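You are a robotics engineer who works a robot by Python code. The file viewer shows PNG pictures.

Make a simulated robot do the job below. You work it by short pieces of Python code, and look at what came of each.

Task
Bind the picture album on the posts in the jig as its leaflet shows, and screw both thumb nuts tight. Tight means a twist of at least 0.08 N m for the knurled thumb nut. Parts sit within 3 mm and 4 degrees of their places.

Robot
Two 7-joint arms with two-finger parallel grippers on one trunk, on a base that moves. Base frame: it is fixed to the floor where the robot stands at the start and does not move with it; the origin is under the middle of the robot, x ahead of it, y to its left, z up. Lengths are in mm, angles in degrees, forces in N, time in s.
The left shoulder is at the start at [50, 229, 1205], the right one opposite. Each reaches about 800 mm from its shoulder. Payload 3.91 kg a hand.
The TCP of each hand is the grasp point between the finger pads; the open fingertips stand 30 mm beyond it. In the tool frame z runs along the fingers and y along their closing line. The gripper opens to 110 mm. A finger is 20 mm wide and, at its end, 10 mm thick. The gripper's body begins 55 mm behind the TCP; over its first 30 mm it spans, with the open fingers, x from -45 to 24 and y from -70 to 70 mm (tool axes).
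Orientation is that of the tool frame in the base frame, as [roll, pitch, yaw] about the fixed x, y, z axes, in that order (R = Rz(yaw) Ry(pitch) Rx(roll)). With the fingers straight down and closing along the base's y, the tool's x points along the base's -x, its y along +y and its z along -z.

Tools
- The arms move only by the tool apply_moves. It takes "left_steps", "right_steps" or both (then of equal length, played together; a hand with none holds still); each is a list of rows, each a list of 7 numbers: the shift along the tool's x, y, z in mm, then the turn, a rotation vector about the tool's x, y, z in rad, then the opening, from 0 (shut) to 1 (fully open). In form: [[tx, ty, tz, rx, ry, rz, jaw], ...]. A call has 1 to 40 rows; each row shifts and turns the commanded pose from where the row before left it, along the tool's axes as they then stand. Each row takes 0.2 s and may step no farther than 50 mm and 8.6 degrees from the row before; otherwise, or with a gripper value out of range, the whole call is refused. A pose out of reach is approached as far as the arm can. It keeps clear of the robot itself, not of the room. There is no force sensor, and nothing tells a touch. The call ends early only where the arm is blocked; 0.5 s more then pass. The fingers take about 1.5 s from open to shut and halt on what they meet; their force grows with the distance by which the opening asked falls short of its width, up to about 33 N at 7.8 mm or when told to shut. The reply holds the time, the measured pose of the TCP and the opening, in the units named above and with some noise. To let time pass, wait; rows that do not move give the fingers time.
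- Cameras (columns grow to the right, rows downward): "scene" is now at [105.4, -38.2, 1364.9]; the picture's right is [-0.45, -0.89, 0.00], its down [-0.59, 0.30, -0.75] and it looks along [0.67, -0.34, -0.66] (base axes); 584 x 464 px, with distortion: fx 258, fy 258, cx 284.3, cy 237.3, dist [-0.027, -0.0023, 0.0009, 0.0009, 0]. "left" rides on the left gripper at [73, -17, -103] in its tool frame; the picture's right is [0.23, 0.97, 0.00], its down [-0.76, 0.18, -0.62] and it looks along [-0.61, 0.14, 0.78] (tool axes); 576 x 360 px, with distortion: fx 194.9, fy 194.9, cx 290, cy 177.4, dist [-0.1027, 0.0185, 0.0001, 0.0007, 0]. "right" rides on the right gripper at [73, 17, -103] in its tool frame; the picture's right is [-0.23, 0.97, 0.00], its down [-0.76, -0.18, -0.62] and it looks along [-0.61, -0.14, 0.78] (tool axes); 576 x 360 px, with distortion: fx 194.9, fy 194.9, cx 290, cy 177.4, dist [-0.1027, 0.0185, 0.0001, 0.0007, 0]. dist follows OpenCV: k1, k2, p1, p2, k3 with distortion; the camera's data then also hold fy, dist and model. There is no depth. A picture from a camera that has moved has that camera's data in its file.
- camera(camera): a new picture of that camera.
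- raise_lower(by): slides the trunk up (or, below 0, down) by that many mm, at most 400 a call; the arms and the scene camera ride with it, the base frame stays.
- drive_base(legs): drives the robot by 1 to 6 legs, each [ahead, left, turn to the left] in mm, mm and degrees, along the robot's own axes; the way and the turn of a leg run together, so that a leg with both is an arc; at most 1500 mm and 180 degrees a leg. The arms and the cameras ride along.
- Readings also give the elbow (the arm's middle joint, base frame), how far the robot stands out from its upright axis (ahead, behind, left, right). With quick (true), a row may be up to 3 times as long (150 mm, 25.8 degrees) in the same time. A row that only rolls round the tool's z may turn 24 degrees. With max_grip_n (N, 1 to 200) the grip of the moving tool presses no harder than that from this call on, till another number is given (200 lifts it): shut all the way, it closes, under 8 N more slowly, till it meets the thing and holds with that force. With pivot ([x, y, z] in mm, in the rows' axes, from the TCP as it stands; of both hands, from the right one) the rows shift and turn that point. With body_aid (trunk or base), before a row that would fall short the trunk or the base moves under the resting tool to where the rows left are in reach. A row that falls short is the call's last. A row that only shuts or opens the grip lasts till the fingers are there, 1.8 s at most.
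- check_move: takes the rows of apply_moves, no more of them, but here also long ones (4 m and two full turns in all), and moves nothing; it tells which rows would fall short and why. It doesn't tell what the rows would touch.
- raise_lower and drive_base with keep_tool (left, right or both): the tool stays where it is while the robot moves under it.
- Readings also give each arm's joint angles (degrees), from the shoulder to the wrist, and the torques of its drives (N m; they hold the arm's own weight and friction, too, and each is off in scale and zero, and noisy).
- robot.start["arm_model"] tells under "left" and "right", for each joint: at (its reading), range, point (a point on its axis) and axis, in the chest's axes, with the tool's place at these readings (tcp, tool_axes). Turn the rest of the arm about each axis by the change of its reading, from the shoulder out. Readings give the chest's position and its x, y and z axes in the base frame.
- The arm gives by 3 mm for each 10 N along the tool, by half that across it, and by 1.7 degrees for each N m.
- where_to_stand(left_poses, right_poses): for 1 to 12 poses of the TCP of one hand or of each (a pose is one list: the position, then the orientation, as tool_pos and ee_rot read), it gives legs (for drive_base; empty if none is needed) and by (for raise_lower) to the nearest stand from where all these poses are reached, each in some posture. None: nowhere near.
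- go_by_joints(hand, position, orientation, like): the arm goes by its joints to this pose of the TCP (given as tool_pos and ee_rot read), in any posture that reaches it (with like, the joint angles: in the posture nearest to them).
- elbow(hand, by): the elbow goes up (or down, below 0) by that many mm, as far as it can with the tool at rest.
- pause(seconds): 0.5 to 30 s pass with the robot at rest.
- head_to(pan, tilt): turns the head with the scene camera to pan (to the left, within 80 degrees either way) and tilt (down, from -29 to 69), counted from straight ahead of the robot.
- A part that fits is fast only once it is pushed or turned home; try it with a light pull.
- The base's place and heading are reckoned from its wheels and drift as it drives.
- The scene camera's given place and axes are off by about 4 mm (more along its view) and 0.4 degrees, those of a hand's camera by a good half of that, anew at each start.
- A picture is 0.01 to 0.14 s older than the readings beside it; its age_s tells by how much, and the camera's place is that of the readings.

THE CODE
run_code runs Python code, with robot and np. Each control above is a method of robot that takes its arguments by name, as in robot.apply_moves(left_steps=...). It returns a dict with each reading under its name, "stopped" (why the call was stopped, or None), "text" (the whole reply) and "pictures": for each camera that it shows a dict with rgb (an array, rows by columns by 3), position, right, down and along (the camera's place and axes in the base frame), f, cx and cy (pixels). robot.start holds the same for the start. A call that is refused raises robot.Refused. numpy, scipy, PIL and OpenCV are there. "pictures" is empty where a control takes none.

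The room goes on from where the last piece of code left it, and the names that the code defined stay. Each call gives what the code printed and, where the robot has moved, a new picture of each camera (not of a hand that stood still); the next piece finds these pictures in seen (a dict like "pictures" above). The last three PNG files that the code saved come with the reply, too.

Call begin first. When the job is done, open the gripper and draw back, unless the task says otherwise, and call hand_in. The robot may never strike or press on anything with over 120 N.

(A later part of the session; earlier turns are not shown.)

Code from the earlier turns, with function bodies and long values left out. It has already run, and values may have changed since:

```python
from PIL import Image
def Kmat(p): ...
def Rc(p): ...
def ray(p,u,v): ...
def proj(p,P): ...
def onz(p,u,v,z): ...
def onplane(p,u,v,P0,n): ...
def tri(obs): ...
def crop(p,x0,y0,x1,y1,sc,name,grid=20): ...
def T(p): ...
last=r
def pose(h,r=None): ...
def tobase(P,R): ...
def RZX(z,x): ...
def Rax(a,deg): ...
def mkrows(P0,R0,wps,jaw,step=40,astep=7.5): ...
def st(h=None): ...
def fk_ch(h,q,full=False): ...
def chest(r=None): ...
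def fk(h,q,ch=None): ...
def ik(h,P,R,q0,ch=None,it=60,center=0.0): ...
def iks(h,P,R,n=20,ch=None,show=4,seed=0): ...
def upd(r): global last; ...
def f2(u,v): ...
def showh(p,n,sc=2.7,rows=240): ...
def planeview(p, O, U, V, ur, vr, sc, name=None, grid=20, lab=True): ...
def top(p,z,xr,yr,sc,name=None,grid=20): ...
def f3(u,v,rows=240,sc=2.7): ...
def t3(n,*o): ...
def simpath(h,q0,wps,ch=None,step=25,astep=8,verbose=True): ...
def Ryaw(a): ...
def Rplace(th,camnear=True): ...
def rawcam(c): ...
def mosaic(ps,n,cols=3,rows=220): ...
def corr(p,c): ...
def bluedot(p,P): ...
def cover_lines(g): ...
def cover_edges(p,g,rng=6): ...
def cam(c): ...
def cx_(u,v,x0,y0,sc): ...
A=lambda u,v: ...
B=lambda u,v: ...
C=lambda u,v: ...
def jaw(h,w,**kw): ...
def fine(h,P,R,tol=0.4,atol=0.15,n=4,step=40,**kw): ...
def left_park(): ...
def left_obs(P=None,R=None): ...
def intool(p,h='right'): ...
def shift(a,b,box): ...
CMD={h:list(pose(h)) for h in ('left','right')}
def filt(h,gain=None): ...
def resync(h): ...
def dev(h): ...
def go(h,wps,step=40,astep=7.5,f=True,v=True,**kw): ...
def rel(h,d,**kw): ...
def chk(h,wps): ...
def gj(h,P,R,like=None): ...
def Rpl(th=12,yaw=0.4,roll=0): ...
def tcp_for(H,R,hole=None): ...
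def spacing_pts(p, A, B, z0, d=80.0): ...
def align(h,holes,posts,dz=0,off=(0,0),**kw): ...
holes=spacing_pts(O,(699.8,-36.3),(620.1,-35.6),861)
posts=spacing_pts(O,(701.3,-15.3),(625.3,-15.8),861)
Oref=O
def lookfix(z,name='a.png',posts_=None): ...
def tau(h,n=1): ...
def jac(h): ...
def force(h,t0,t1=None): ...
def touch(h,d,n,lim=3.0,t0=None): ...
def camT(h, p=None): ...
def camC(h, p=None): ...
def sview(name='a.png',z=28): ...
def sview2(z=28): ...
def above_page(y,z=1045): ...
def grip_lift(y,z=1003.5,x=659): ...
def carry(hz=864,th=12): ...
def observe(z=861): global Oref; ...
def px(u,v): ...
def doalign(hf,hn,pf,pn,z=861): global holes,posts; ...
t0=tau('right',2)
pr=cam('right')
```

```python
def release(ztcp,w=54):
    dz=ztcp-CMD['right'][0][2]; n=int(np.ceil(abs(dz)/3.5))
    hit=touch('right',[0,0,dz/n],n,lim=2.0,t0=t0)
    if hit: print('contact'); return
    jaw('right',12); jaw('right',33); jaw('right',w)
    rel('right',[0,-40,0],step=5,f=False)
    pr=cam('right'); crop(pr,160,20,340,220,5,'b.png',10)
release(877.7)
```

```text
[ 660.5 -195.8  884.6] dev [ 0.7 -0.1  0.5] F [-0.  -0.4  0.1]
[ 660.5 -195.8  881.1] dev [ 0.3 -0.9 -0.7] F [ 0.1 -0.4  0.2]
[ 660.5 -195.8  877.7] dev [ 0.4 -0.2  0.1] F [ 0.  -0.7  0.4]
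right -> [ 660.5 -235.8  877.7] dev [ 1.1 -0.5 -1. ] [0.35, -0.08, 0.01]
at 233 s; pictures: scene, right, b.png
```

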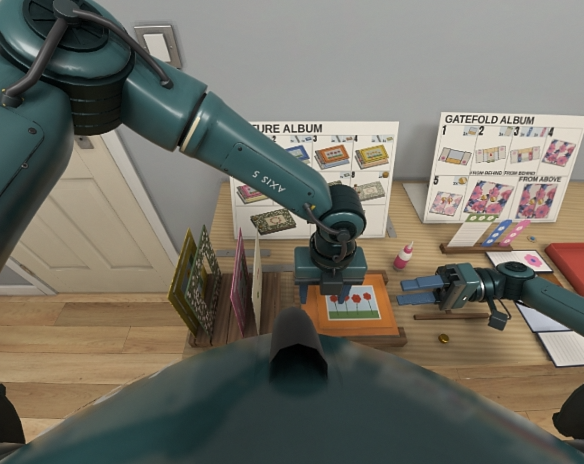

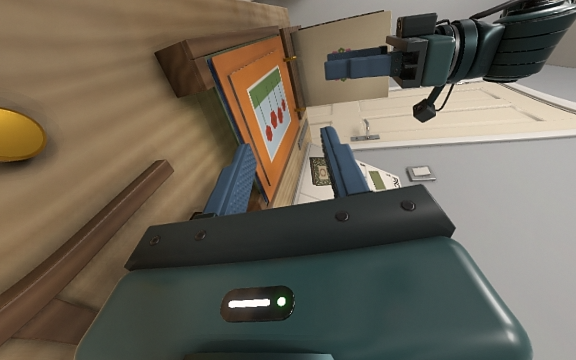

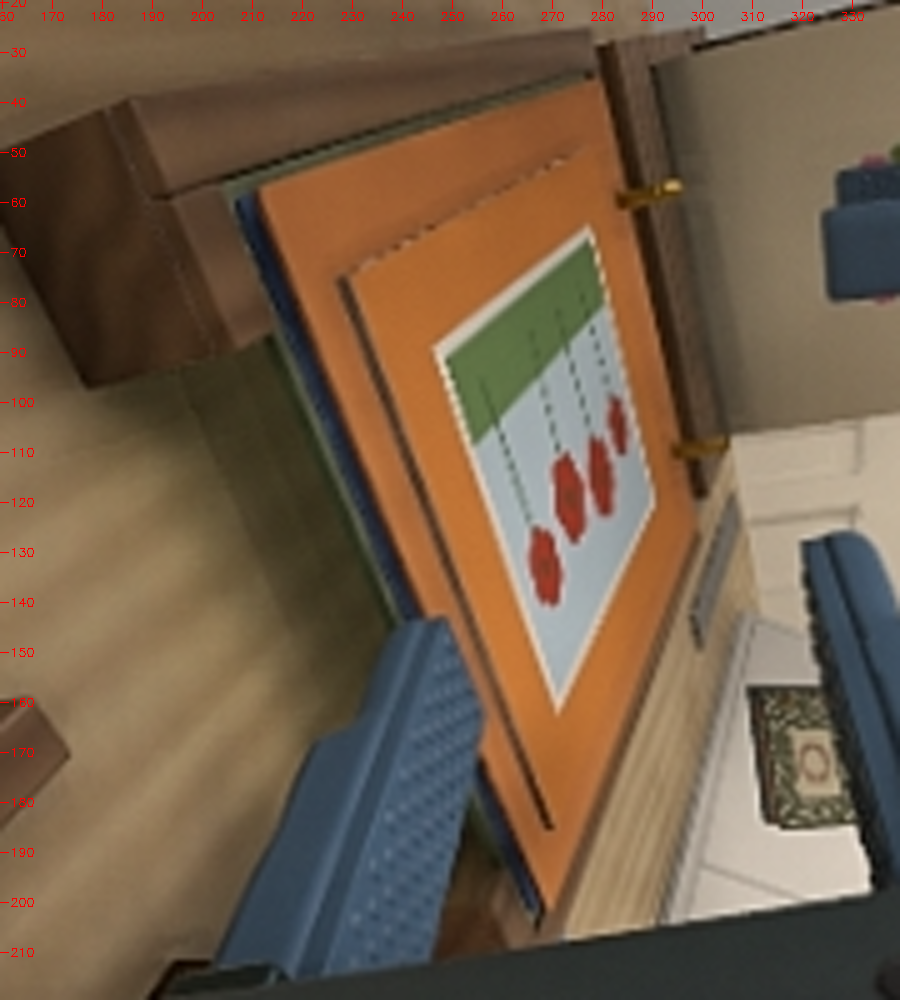

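```python
rel('right',[0,-10,70]); jaw('right',0)
left_park()
wps=[([680,-280,1020],Ryaw(0)),([740,-290,1020],Ryaw(90)),([800,-290,1000],Ryaw(180)),([850,-285,930],Ryaw(180)),([870,-281,880],Ryaw(180)),([886,-279,832],Ryaw(180)),([886,-334,832],Ryaw(180)),([809,-334,832],Ryaw(180))]
chk('right',wps); print(simpath('right',last['right_joint angles'],wps)[1:])
```

```text
right -> [ 660.5 -245.8  947.7] dev [-0.7  0.5  0.1] [0.05, -0.08, 0.01]
left -> [ 640.  430. 1130.] dev [-0.9  1.6 -0.5] [-0.4, 0.0, -0.1]
every row is in reach
    [ 680. -280. 1020.] q [  57.   68.  -50.  119.   84. -103.   47.] elb [ 465. -480. 1144.] e 0.0 m 12
    [ 740. -290. 1020.] q [ 82.  64. -80. 105.  88. -94. -49.] elb [ 500. -469. 1188.] e 0.0 m 21
    [ 800. -290. 1000.] q [  88.   55.  -89.   89.   89.  -89. -146.] elb [ 541. -442. 1197.] e 0.0 m 26
    [ 850. -285.  930.] q [  81.   45.  -91.   72.   86.  -81. -153.] elb [ 578. -404. 1168.] e 0.0 m 19
    [ 870. -281.  880.] q [  76.   39.  -90.   61.   85.  -76. -157.] elb [ 594. -377. 1142.] e 0.0 m 15
    [ 886. -279.  832.] q [  71.   32.  -89.   48.   84.  -72. -163.] elb [ 608. -344. 1115.] e 0.0 m 9
    [ 886. -334.  832.] q [  70.   34.  -86.   42.   85.  -73. -172.] elb [ 600. -355. 1114.] e 0.0 m 0
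    [ 809. -334.  832.] q [  67.   51.  -87.   73.   80.  -71. -157.] elb [ 542. -427. 1123.] e 0.0 m 15
(0.21995690114340505, np.float64(8.997798464085877e-13))
at 238 s; pictures: scene, right, left
```

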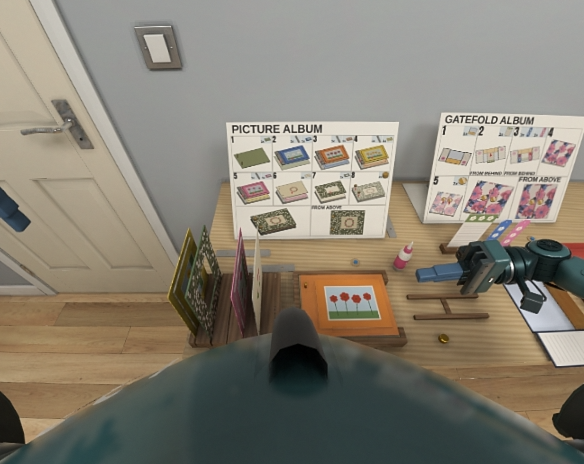

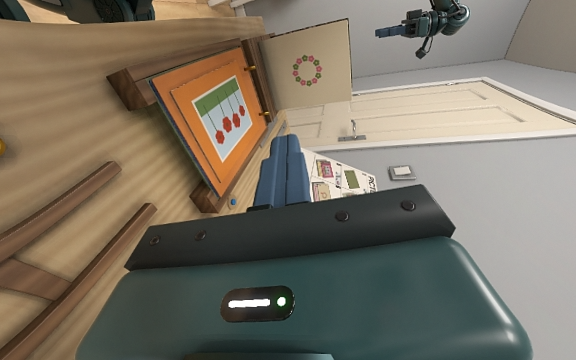

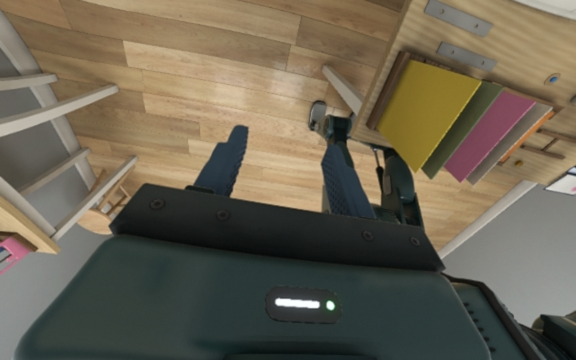

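```python
go('right',wps[:5],step=30); st('right')
pc=camC('right'); top(pc,802,(760,980),(-380,-220),5,'a.png',10);
```

```text
right -> [ 870. -281.  880.] dev [0.6 0.3 0.8] [0.2, 0.2, -0.2]
right P [ 870.6 -280.7  880.8] z [-0.003, 0.004, -1.0] x [1.0, -0.003, -0.003] w 0.1 q [63.6, 36.6, -65.3, 60.8, 68.0, -86.8, -159.5] elb [ 584.7 -369.1 1094.1]
at 248 s; pictures: scene, right, a.png
```

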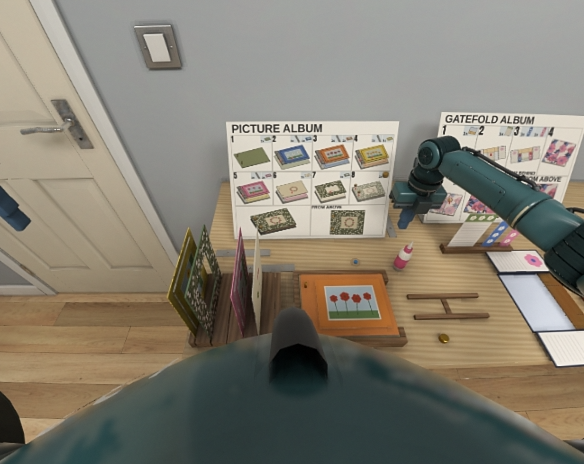

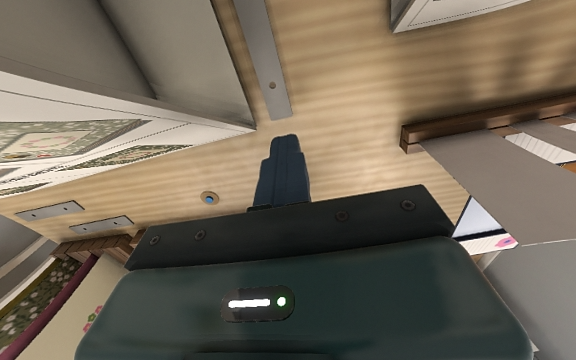

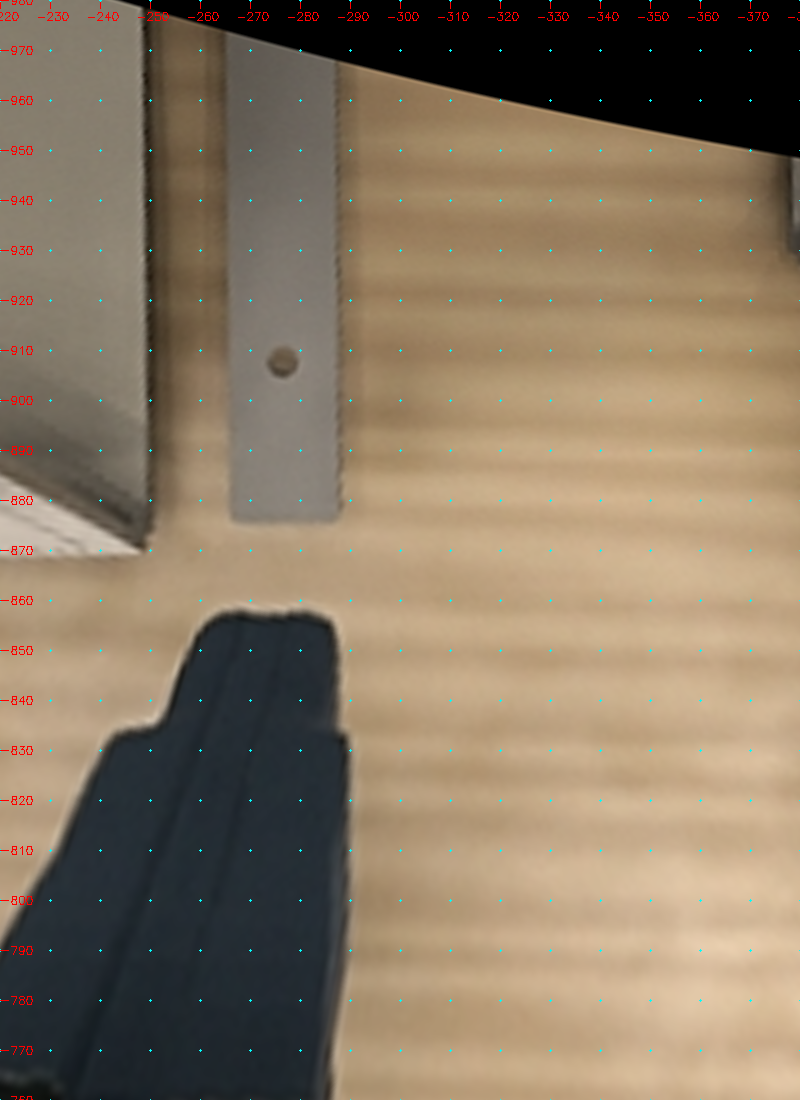

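```python
go('right',[([884,-278,845],Ryaw(180))],step=10); rel('right',[0,0,-7],step=4)
t0=tau('right',2); hit=touch('right',[0,0,-1.5],8,lim=4,t0=t0)
if hit:
    rel('right',[-7,-18,0],step=3,f=False); print(force('right',t0))
pc=camC('right'); top(pc,802,(760,980),(-380,-220),5,'a.png',10);
```

```text
right -> [ 884. -278.  845.] dev [ 0.5 -0.8  0.3] [0.2, 0.2, -0.2]
right -> [ 884.1 -278.1  838. ] dev [-0.3 -1.8  0.4] [0.17, 0.17, -0.17]
[ 884.  -278.4  836.6] dev [-0.1 -0.1  0.2] F [-0.2 -0.1  0.6]
[ 884.  -278.4  835.1] dev [-0.7 -0.7 -0.1] F [-0.1  0.   0.3]
[ 884.  -278.4  833.6] dev [-0.3 -1.   0.5] F [-0.2 -0.   0.8]
[ 884.  -278.4  832.1] dev [0.5 0.1 1.6] F [-0.3 -0.   1.3]
[ 884.  -278.4  830.6] dev [0.4 0.2 3. ] F [-0.4 -0.7  3.3]
[ 884.  -278.4  829.1] dev [0.4 0.2 4.4] F [-2.3 -0.6  6.6]
right -> [ 877.  -296.4  829.1] dev [2.5 2.4 3.6] [-0.06, -0.26, 0.16]
[0.5 2.3 5. ]
at 256 s; pictures: scene, right, a.png
```

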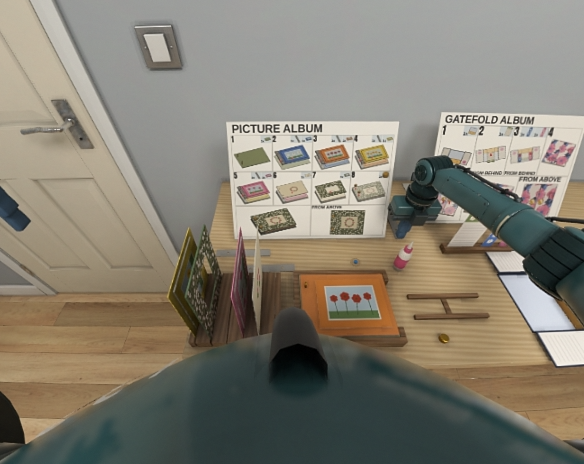

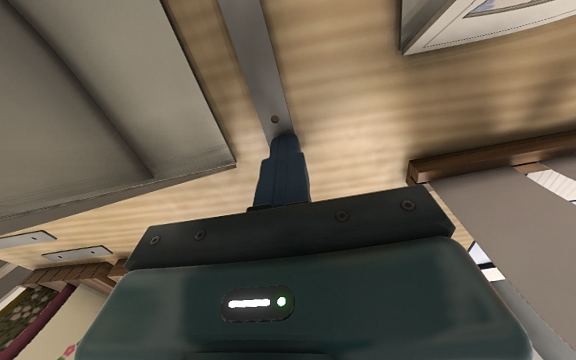

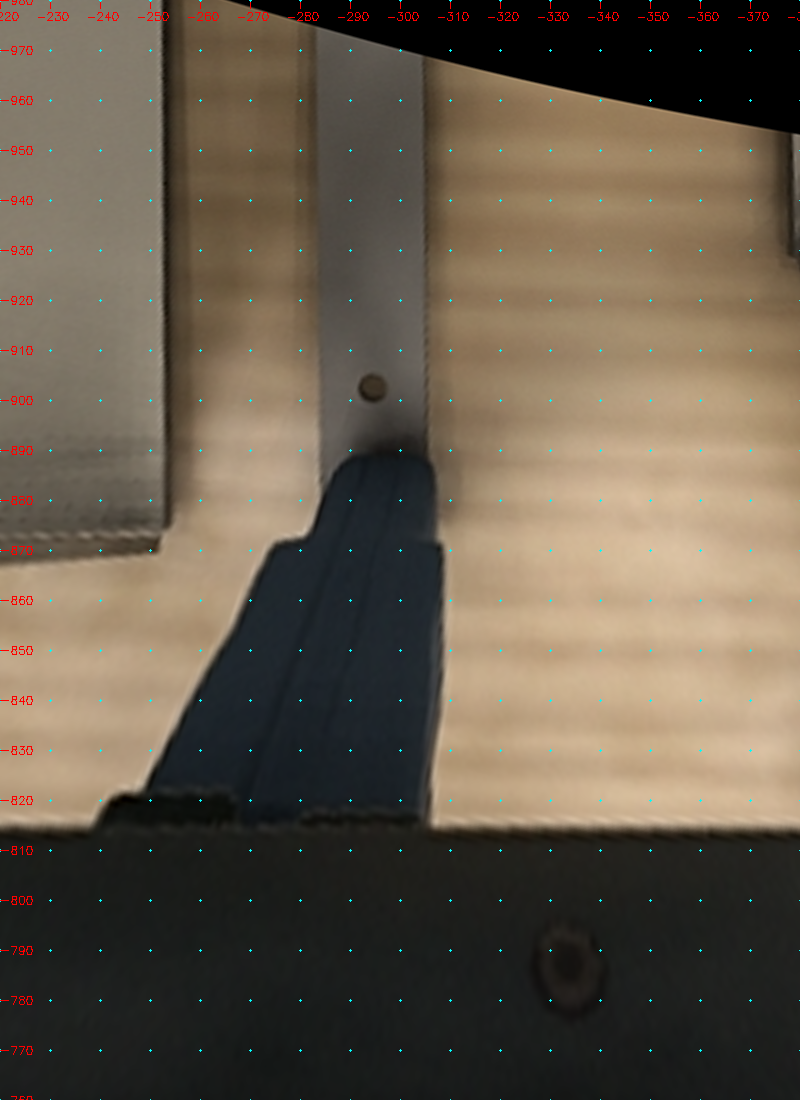

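```python
rel('right',[-14,-39,0.5],step=5,f=False); rel('right',[-58,0,0],step=6,f=False); print(force('right',t0))
rel('right',[0,0,40],step=10); 
pc=camC('right'); top(pc,802,(760,980),(-380,-220),4,'b.png',10)
go('right',[([805,-320,1000],Ryaw(180)),([800,-310,1000],Ryaw(90)),([830,-330,990],Ryaw(0))]); jaw('right',36)
go('right',[([868,-335,940],Ryaw(0.6)),([868,-335,865],Ryaw(0.6))],step=25)
pc=camC('right'); top(pc,802,(780,960),(-380,-290),6,'a.png',10);
```

```text
right -> [ 863.  -335.4  829.6] dev [-0.4  2.4  3.6] [-0.16, -0.16, 0.16]
right -> [ 805.  -335.4  829.6] dev [-0.2 -0.5  2.6] [-0.26, -0.36, -0.04]
[3.  0.6 5.9]
right -> [ 805.  -335.4  869.6] dev [ 0.5 -0.5  1.9] [-0.26, -0.16, -0.04]
right -> [ 830. -330.  990.] dev [-0.1  1.8  0.6] [0.1, -0.0, -0.2]
right -> [ 868. -335.  865.] dev [0.3 1.4 0.9] [0.2, -0.2, 0.3]
at 270 s; pictures: scene, right, b.png, a.png
```

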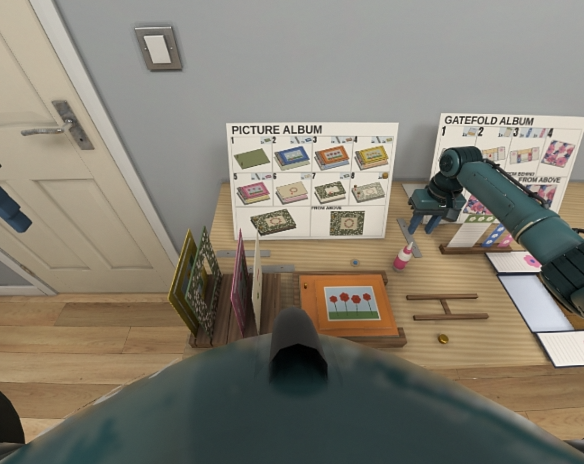

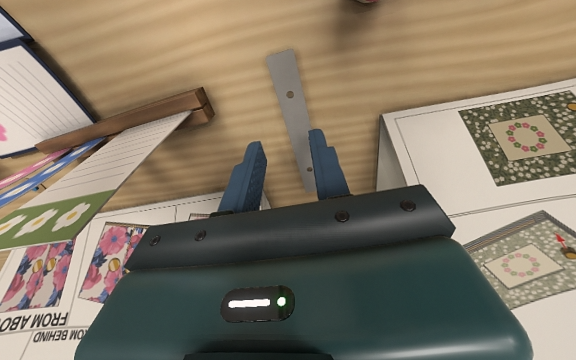

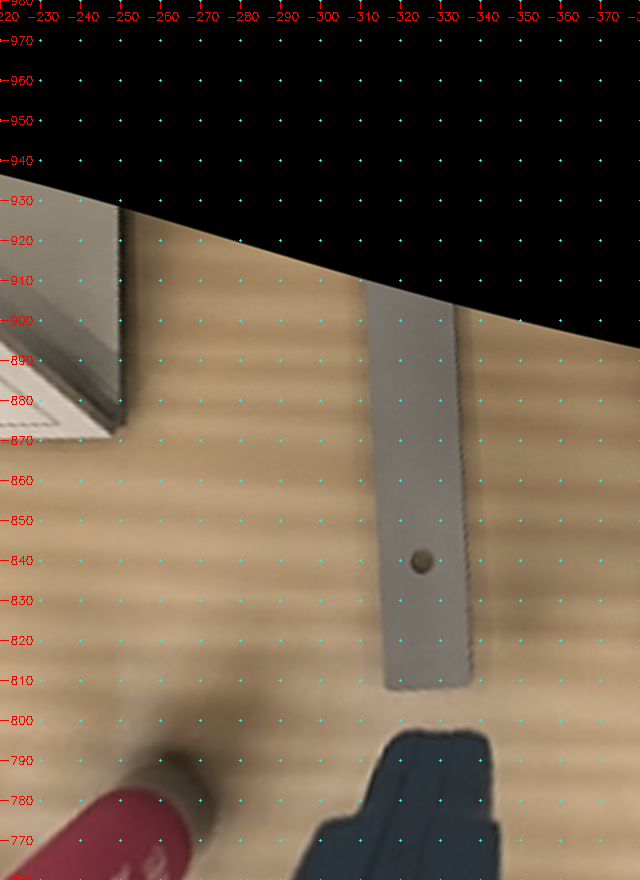

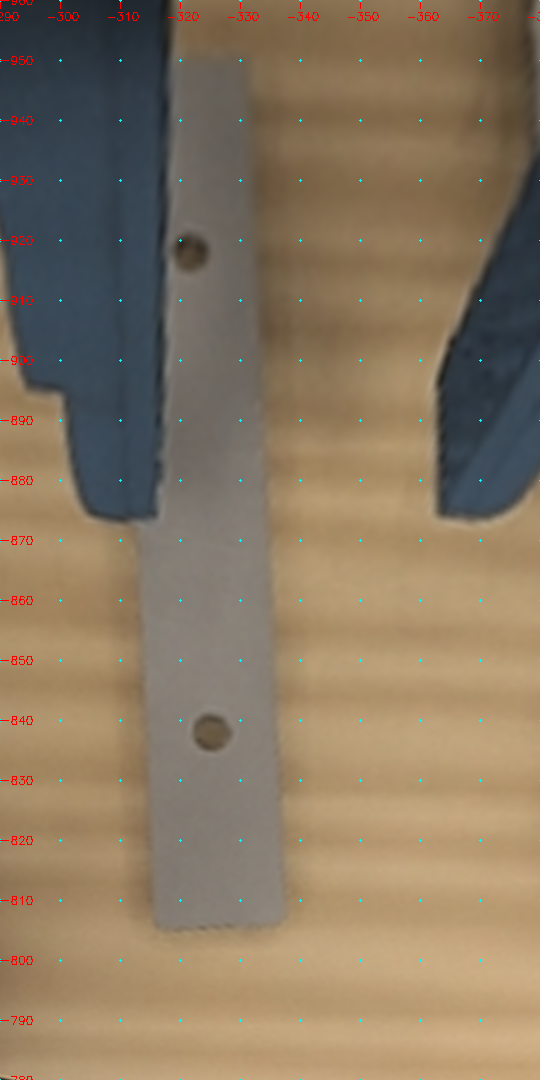

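```python
def grip_strip(x,y,R):
    go('right',[([x,y,848],R)],step=15); rel('right',[0,0,-12],step=4)
    t0=tau('right',2); hit=touch('right',[0,0,-1.5],8,lim=3,t0=t0)
    if not hit: raise RuntimeError('no table')
    rel('right',[0,0,1.2],f=False); jaw('right',0,max_grip_n=15); w=last['right_gripper_width']
    rel('right',[0,0,25],step=5); print('width',w,last['right_gripper_width'])
def strip_view():
    pt=camT('right'); planeview(pt,[0,0,28],[0,1,0],[1,0,0],(50,-30),(-70,80),7,'a.png',5)
    pc=camC('right'); top(pc,851,(590,730),(-60,20),8,'b.png',5)
grip_strip(878.3,-324,Ryaw(2.5))
if last['right_gripper_width']>18:
    go('right',[([850,-335,990],Ryaw(0.3)),([680,-200,990],Ryaw(0.3)),([660,-50,940],Ryaw(0.3)),([660,-35,890],Ryaw(0.3))],step=30); strip_view()
```

```text
right -> [ 878.3 -324.   848. ] dev [-0.2 -0.5  0.2] [-0.1, -0.1, 0.3]
right -> [ 878.3 -324.1  836. ] dev [-0.2  0.2 -0.1] [-0.08, -0.19, 0.25]
[ 878.2 -324.   834.5] dev [-0.9 -1.   1.1] F [-0.4 -0.   0.7]
[ 878.2 -324.   833. ] dev [-1.2  0.1  0.5] F [-0.5  0.1  0.7]
[ 878.2 -324.   831.5] dev [ 0.4 -0.1  1.6] F [-0.4 -0.2  1. ]
[ 878.2 -324.   830. ] dev [-1.1  0.3 -0.1] F [-0.4 -0.   1. ]
[ 878.2 -324.   828.5] dev [-1.1  0.3  1.2] F [-1.1 -0.1  2.6]
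[ 878.2 -324.   827. ] dev [-1.1  0.3  2.7] F [-1.6 -0.5  6.2]
right -> [ 878.2 -324.   828.2] dev [-1.1  0.3  1.5] [0.03, -0.06, 0.22]
right -> [ 878.2 -324.   853.2] dev [-0.8  0.4  0.9] [-0.07, -0.06, 0.32]
width 21.4 21.4
right -> [660. -35. 890.] dev [-0.7  0.4  0.6] [-0.1, -0.0, 0.4]
at 283 s; pictures: scene, right, a.png, b.png
```

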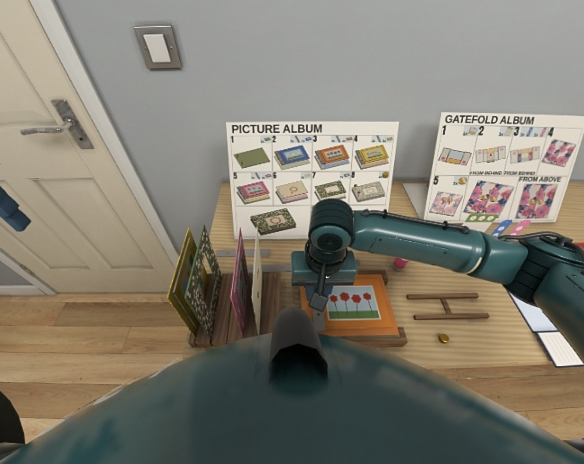

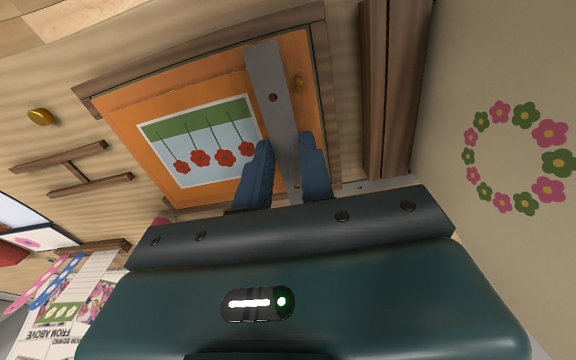

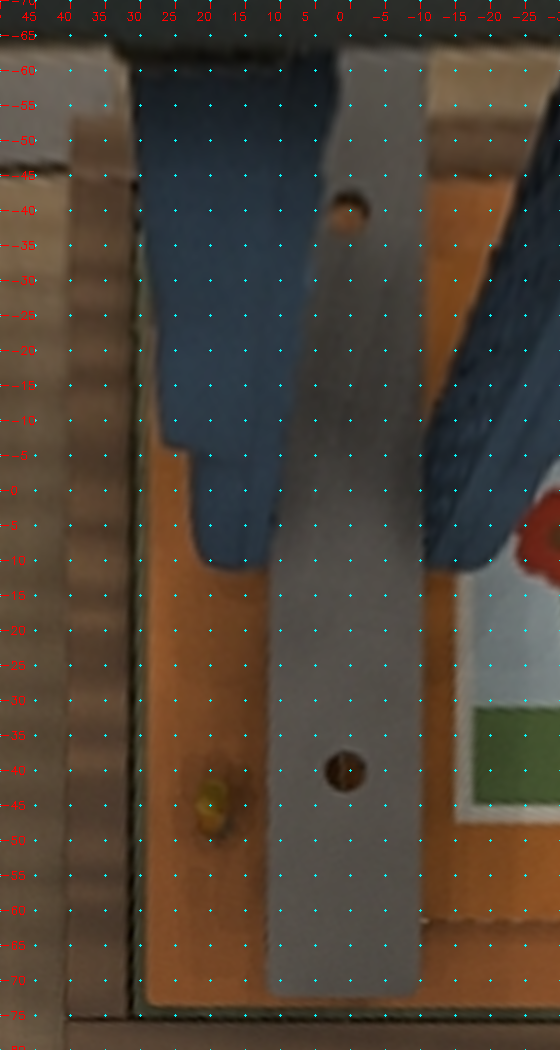

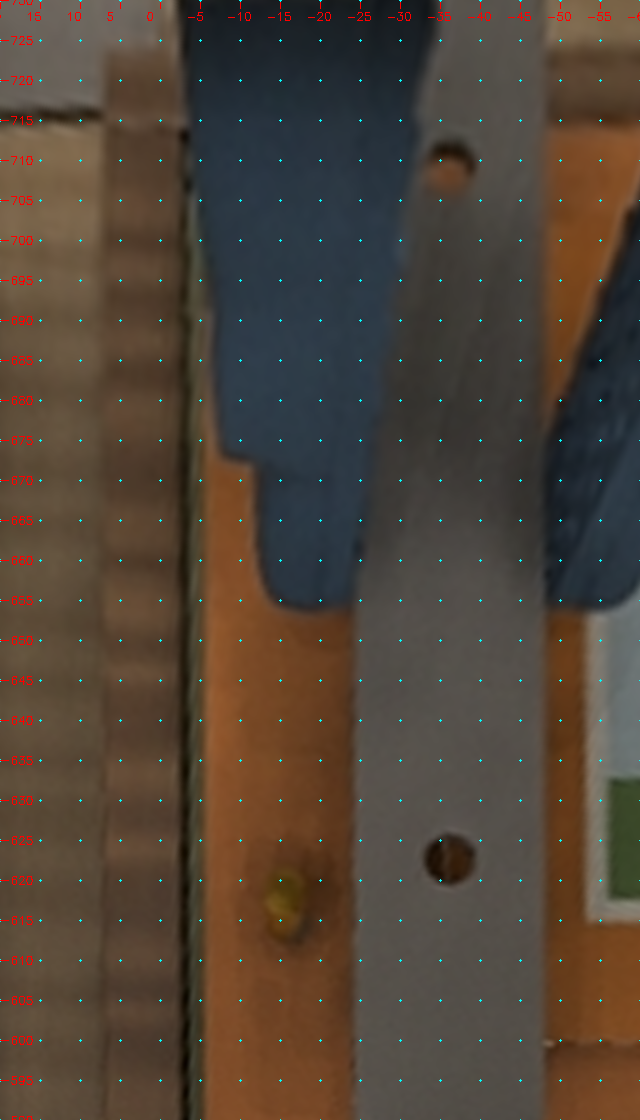

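```python
def strip_over(x,y,R,z=884):
    go('right',[([x,y,CMD['right'][0][2]],R)],step=8,f=False); go('right',[([x,y,z],R)],f=False,step=4)
def strip_down(n=3,d=2.5):
    global t0
    t0=tau('right',2); ims=[sview2()]
    for i in range(n):
        hit=touch('right',[0,0,-d],1,t0=t0,lim=2); ims.append(sview2())
        if hit: break
    Image.fromarray(np.hstack(ims)).save('a.png')
strip_over(659.1,-16.5,Ryaw(0.3)); strip_down(1,1.5)
```

```text
right -> [659.1 -16.5 890.1] dev [-0.7 -1.3 -1. ] [-0.2, -0.0, -0.3]
right -> [659.1 -16.5 884. ] dev [-0.8  0.7  0.5] [-0.2, -0.1, -0.1]
[659.1 -16.5 882.5] dev [-0.8 -0.7  1.5] F [-0.3 -0.5  1.7]
at 285 s; pictures: scene, right, a.png
```

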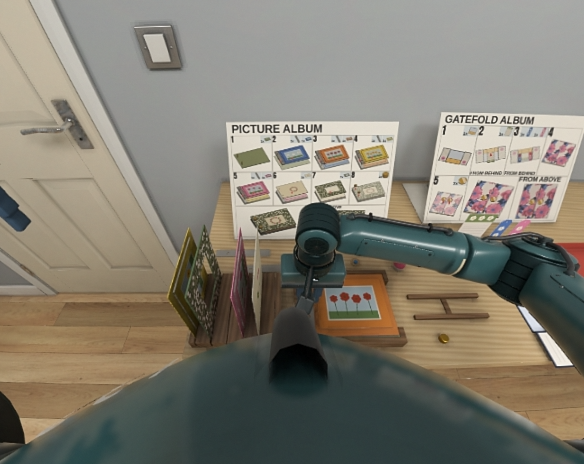

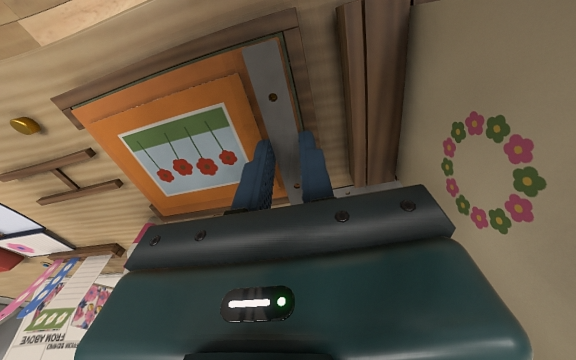

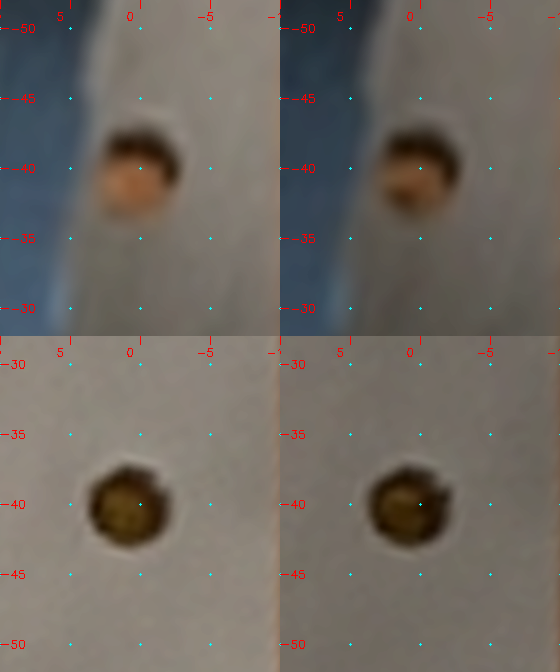

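```python
rel('right',[0.4,0,0],f=False); strip_down(3,2.3)
```

```text
right -> [659.5 -16.5 882.5] dev [-1.2 -0.7  1.2] [-0.2, -0.0, -0.1]
[659.5 -16.5 880.2] dev [-1.5 -0.  -0.1] F [-0.6 -0.4  1.9]
[659.5 -16.5 877.9] dev [-0.8  0.5  0.4] F [-0.1  0.1  0.3]
[659.5 -16.5 875.6] dev [-1.7  0.3  0.3] F [-0.4 -0.3  1.1]
at 288 s; pictures: scene, right, a.png
```

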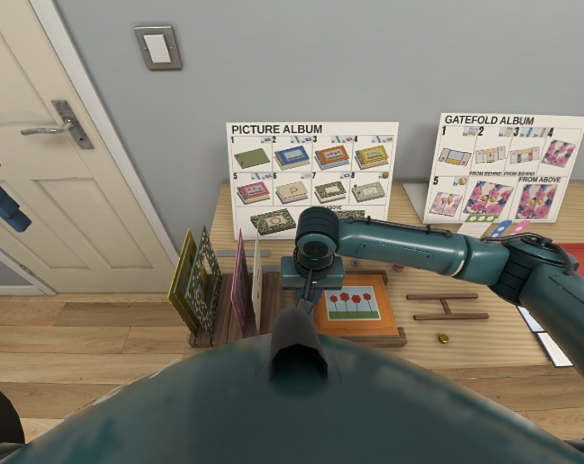

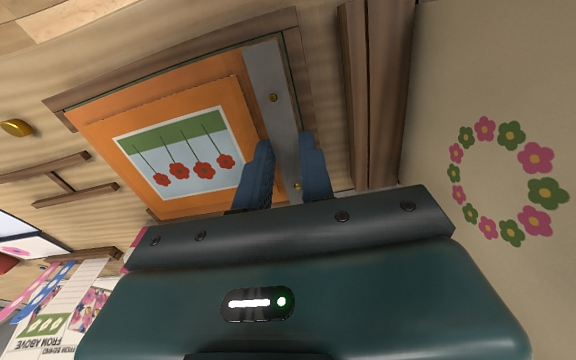

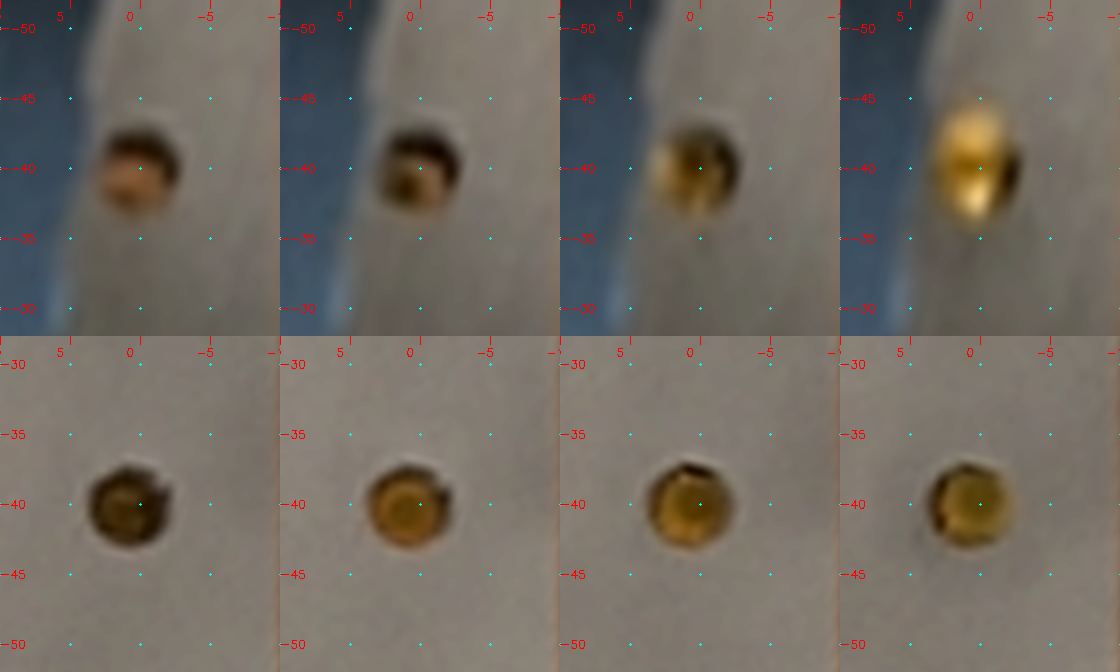

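```python
def strip_set(z):
    dz=z-CMD['right'][0][2]; n=int(np.ceil(abs(dz)/3.5)); t0=tau('right',2)
    hit=touch('right',[0,0,dz/n],n,t0=t0,lim=3)
    if hit: raise RuntimeError('contact')
    jaw('right',30); rel('right',[0,0,45],step=15); rel('right',[-10,-8,10])
    pc=cam('right'); top(pc,z-30,(570,750),(-120,30),5,'b.png',10)
strip_set(864.5)
rel('right',[0,-40,0]); above_page(210.3)
```

```text
[659.5 -16.5 872.8] dev [-0.2  1.2 -0.1] F [-0.1  0.   0.5]
[659.5 -16.5 870. ] dev [-1.7  0.9 -0.5] F [-0.2 -0.3  1.1]
[659.5 -16.5 867.3] dev [-0.5  0.7 -0.8] F [-0.1 -0.3  0.8]
[659.5 -16.5 864.5] dev [-1.2  1.1  0.2] F [-0.4 -0.4  1.5]
right -> [659.5 -16.5 909.5] dev [-0.9 -0.1 -0.3] [-0.1, -0.1, -0.2]
right -> [649.4 -24.5 919.5] dev [-0.3 -0.7 -0.4] [0.01, 0.02, -0.07]
right -> [649.3 -64.6 919.4] dev [-1.5 -1.8 -0.2] [0.01, 0.01, -0.06]
right -> [ 658.5  210.3 1045. ] dev [ 1.5  0.7 -1.4] [-0.2, -0.0, -0.1]
at 301 s; pictures: scene, right, b.png, a.png
```

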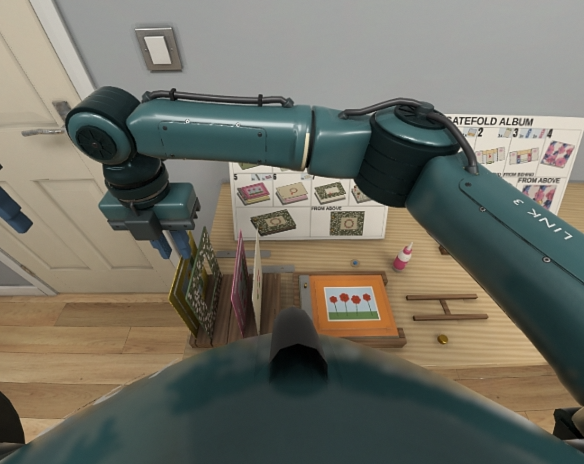

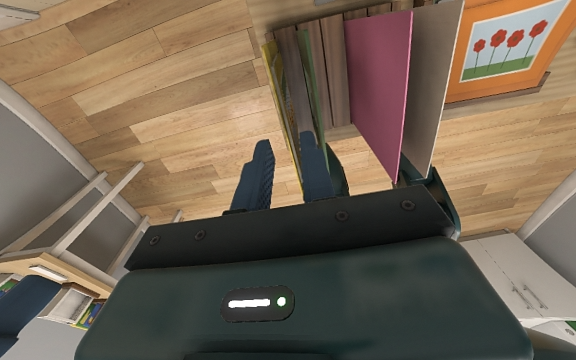

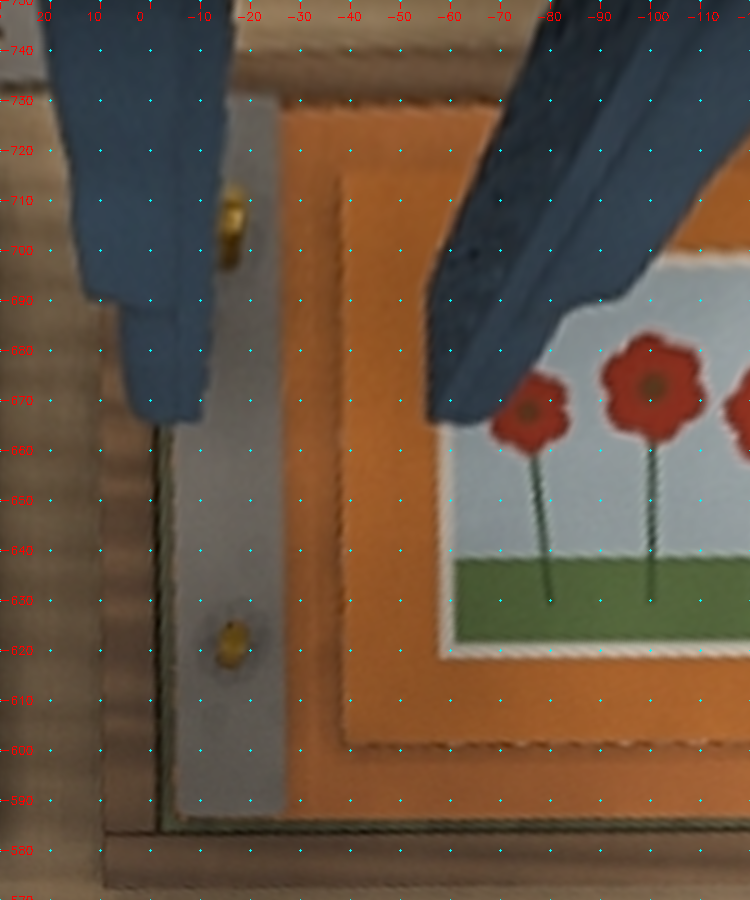

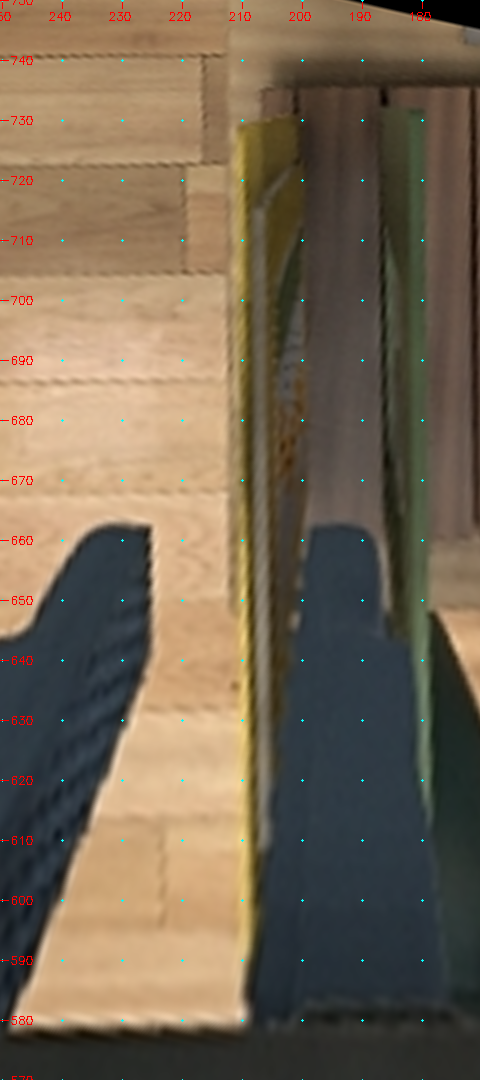

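```python
jaw('right',16)
rr=chk('right',[([658,209.5,1003.5],Ryaw(180.4)),([658,209.5,1230],Ryaw(180.4)),([655,20,1230],Ryaw(150))])
if 'every row' in rr['text']:
    grip_lift(209.5,x=658); carry(); observe()
```

```text
every row is in reach
right -> [ 658.   209.5 1003.5] dev [-0.8  0.9 -0.8] [-0.2, -0.0, -0.1]
right -> [ 657.9  209.6 1023.4] dev [-1.2 -0.5 -0.8] [0.03, 0.0, 0.11]
right -> [ 657.7  209.6 1053.3] dev [-0.4  0.6 -0.5] [-0.07, -0.2, -0.0]
right -> [ 657.6  209.6 1230.2] dev [-0.4  0.4 -0.9] [-0.06, -0.07, -0.0]
width 2.5 2.5
right -> [ 660. -220.  970.] dev [-1.9  0.2  1.1] [0.1, 0.0, 0.3]
right -> [ 660.3 -218.   902.3] dev [ 0.7 -0.6 -0.4] [0.2, 0.0, 0.3]
left -> [637. -38. 925.] dev [ 0.3 -0.3 -1.3] [0.1, -0.1, -0.11]
at 324 s; pictures: scene, right, left, a.png
```

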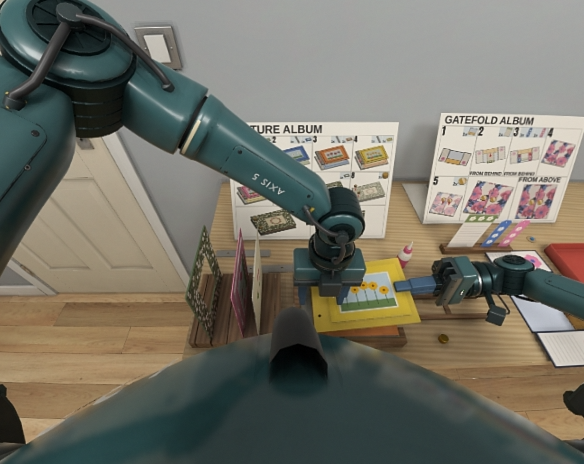

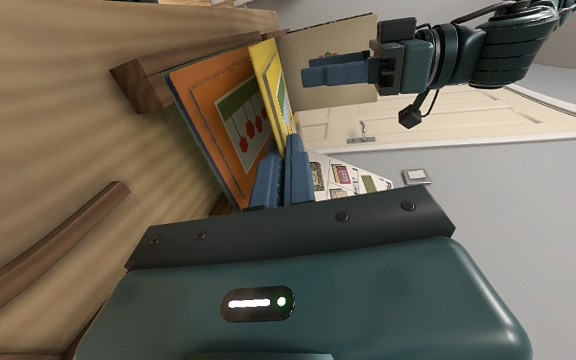

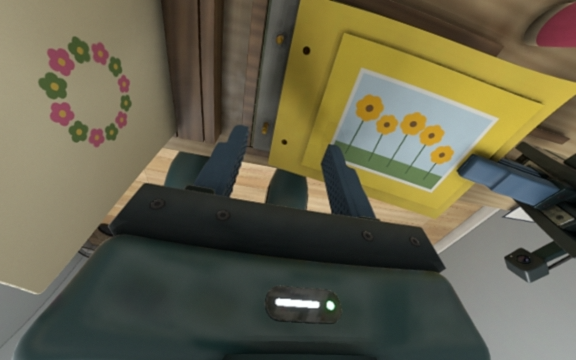

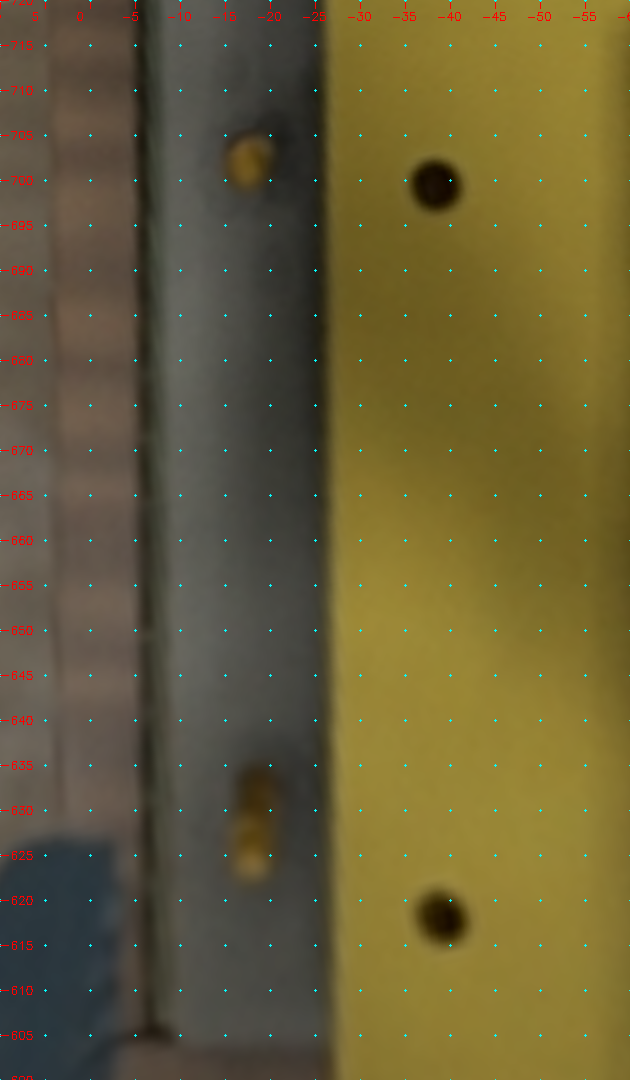

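```python
doalign((436,186),(441,917),(247,166),(251,864))
```

```text
(array([699.6, -38.2, 863.5]), array([619.6, -38.8, 863.5])) (array([701.1, -17.3, 855.8]), array([621.1, -17.7, 855.8]))
turn -0.06 shift [ 1.5 21.   0. ]
right -> [ 661.6 -197.1  902.2] dev [-0.9 -0.9  0.8] [-0.13, 0.1, -0.18]
right -> [ 661.6 -197.1  897.9] dev [-0.2  0.7 -0. ] [-0.13, -0.0, -0.08]
static shift [0.10999999940395355, -0.14000000059604645]
at 325 s; pictures: scene, right, a.png
```

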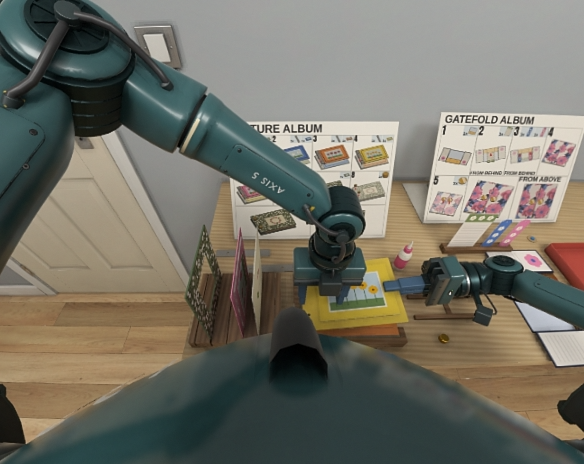

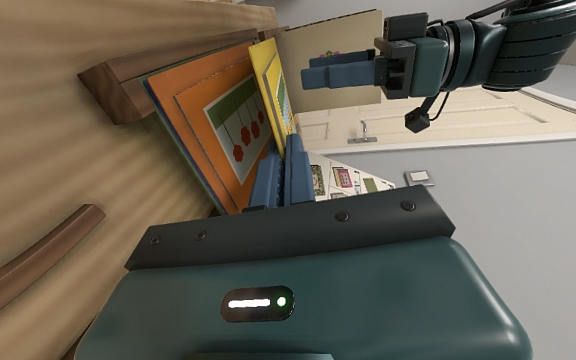

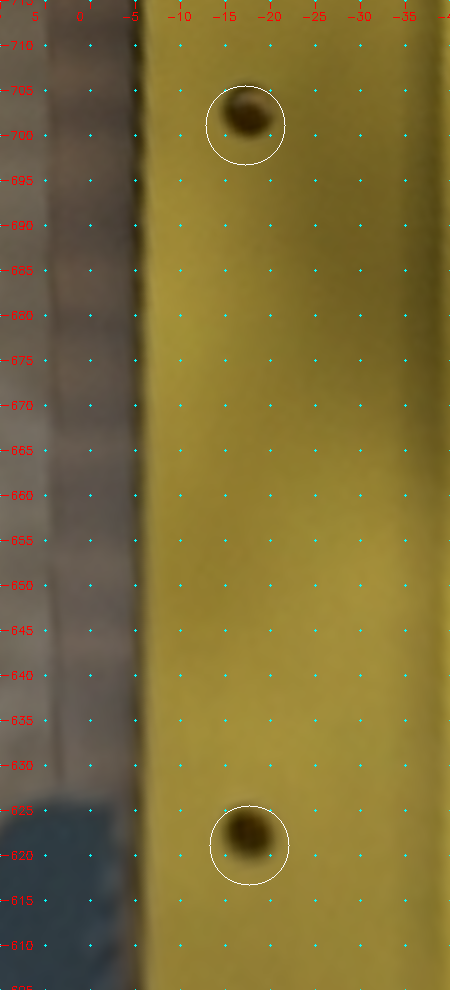

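```python
def page_in(d=(0,0,0),dz=11,z=849):
    global t0
    if np.any(d): rel('right',d,f=False); lookfix(posts[0][2]+3.5,'c.png')
    t0=tau('right',2); touch('right',[0,0,-dz/4],4,lim=1.5,t0=t0)
    lookfix(z); pr=cam('right'); crop(pr,220,20,340,160,5,'b.png',10)
page_in((-1.3,0,0))
```

```text
right -> [ 660.3 -197.1  897.9] dev [ 0.4 -0.4 -0. ] [-0.13, 0.1, -0.08]
static shift [0.20000000298023224, -0.07000000029802322]
[ 660.3 -197.1  895.2] dev [-0.1  0.6  0.2] F [ 0.1 -0.4  0.4]
[ 660.3 -197.1  892.4] dev [-1.1 -0.  -0.3] F [-0.5 -0.6 -0.1]
[ 660.3 -197.1  889.7] dev [-0.4  1.6  0.6] F [ 0.2 -0.8  0.4]
[ 660.3 -197.1  886.9] dev [-0.6 -0.3 -0.4] F [ 0.  -0.5  0.1]
static shift [0.15000000596046448, -0.019999999552965164]
at 329 s; pictures: scene, right, c.png, a.png, b.png
```

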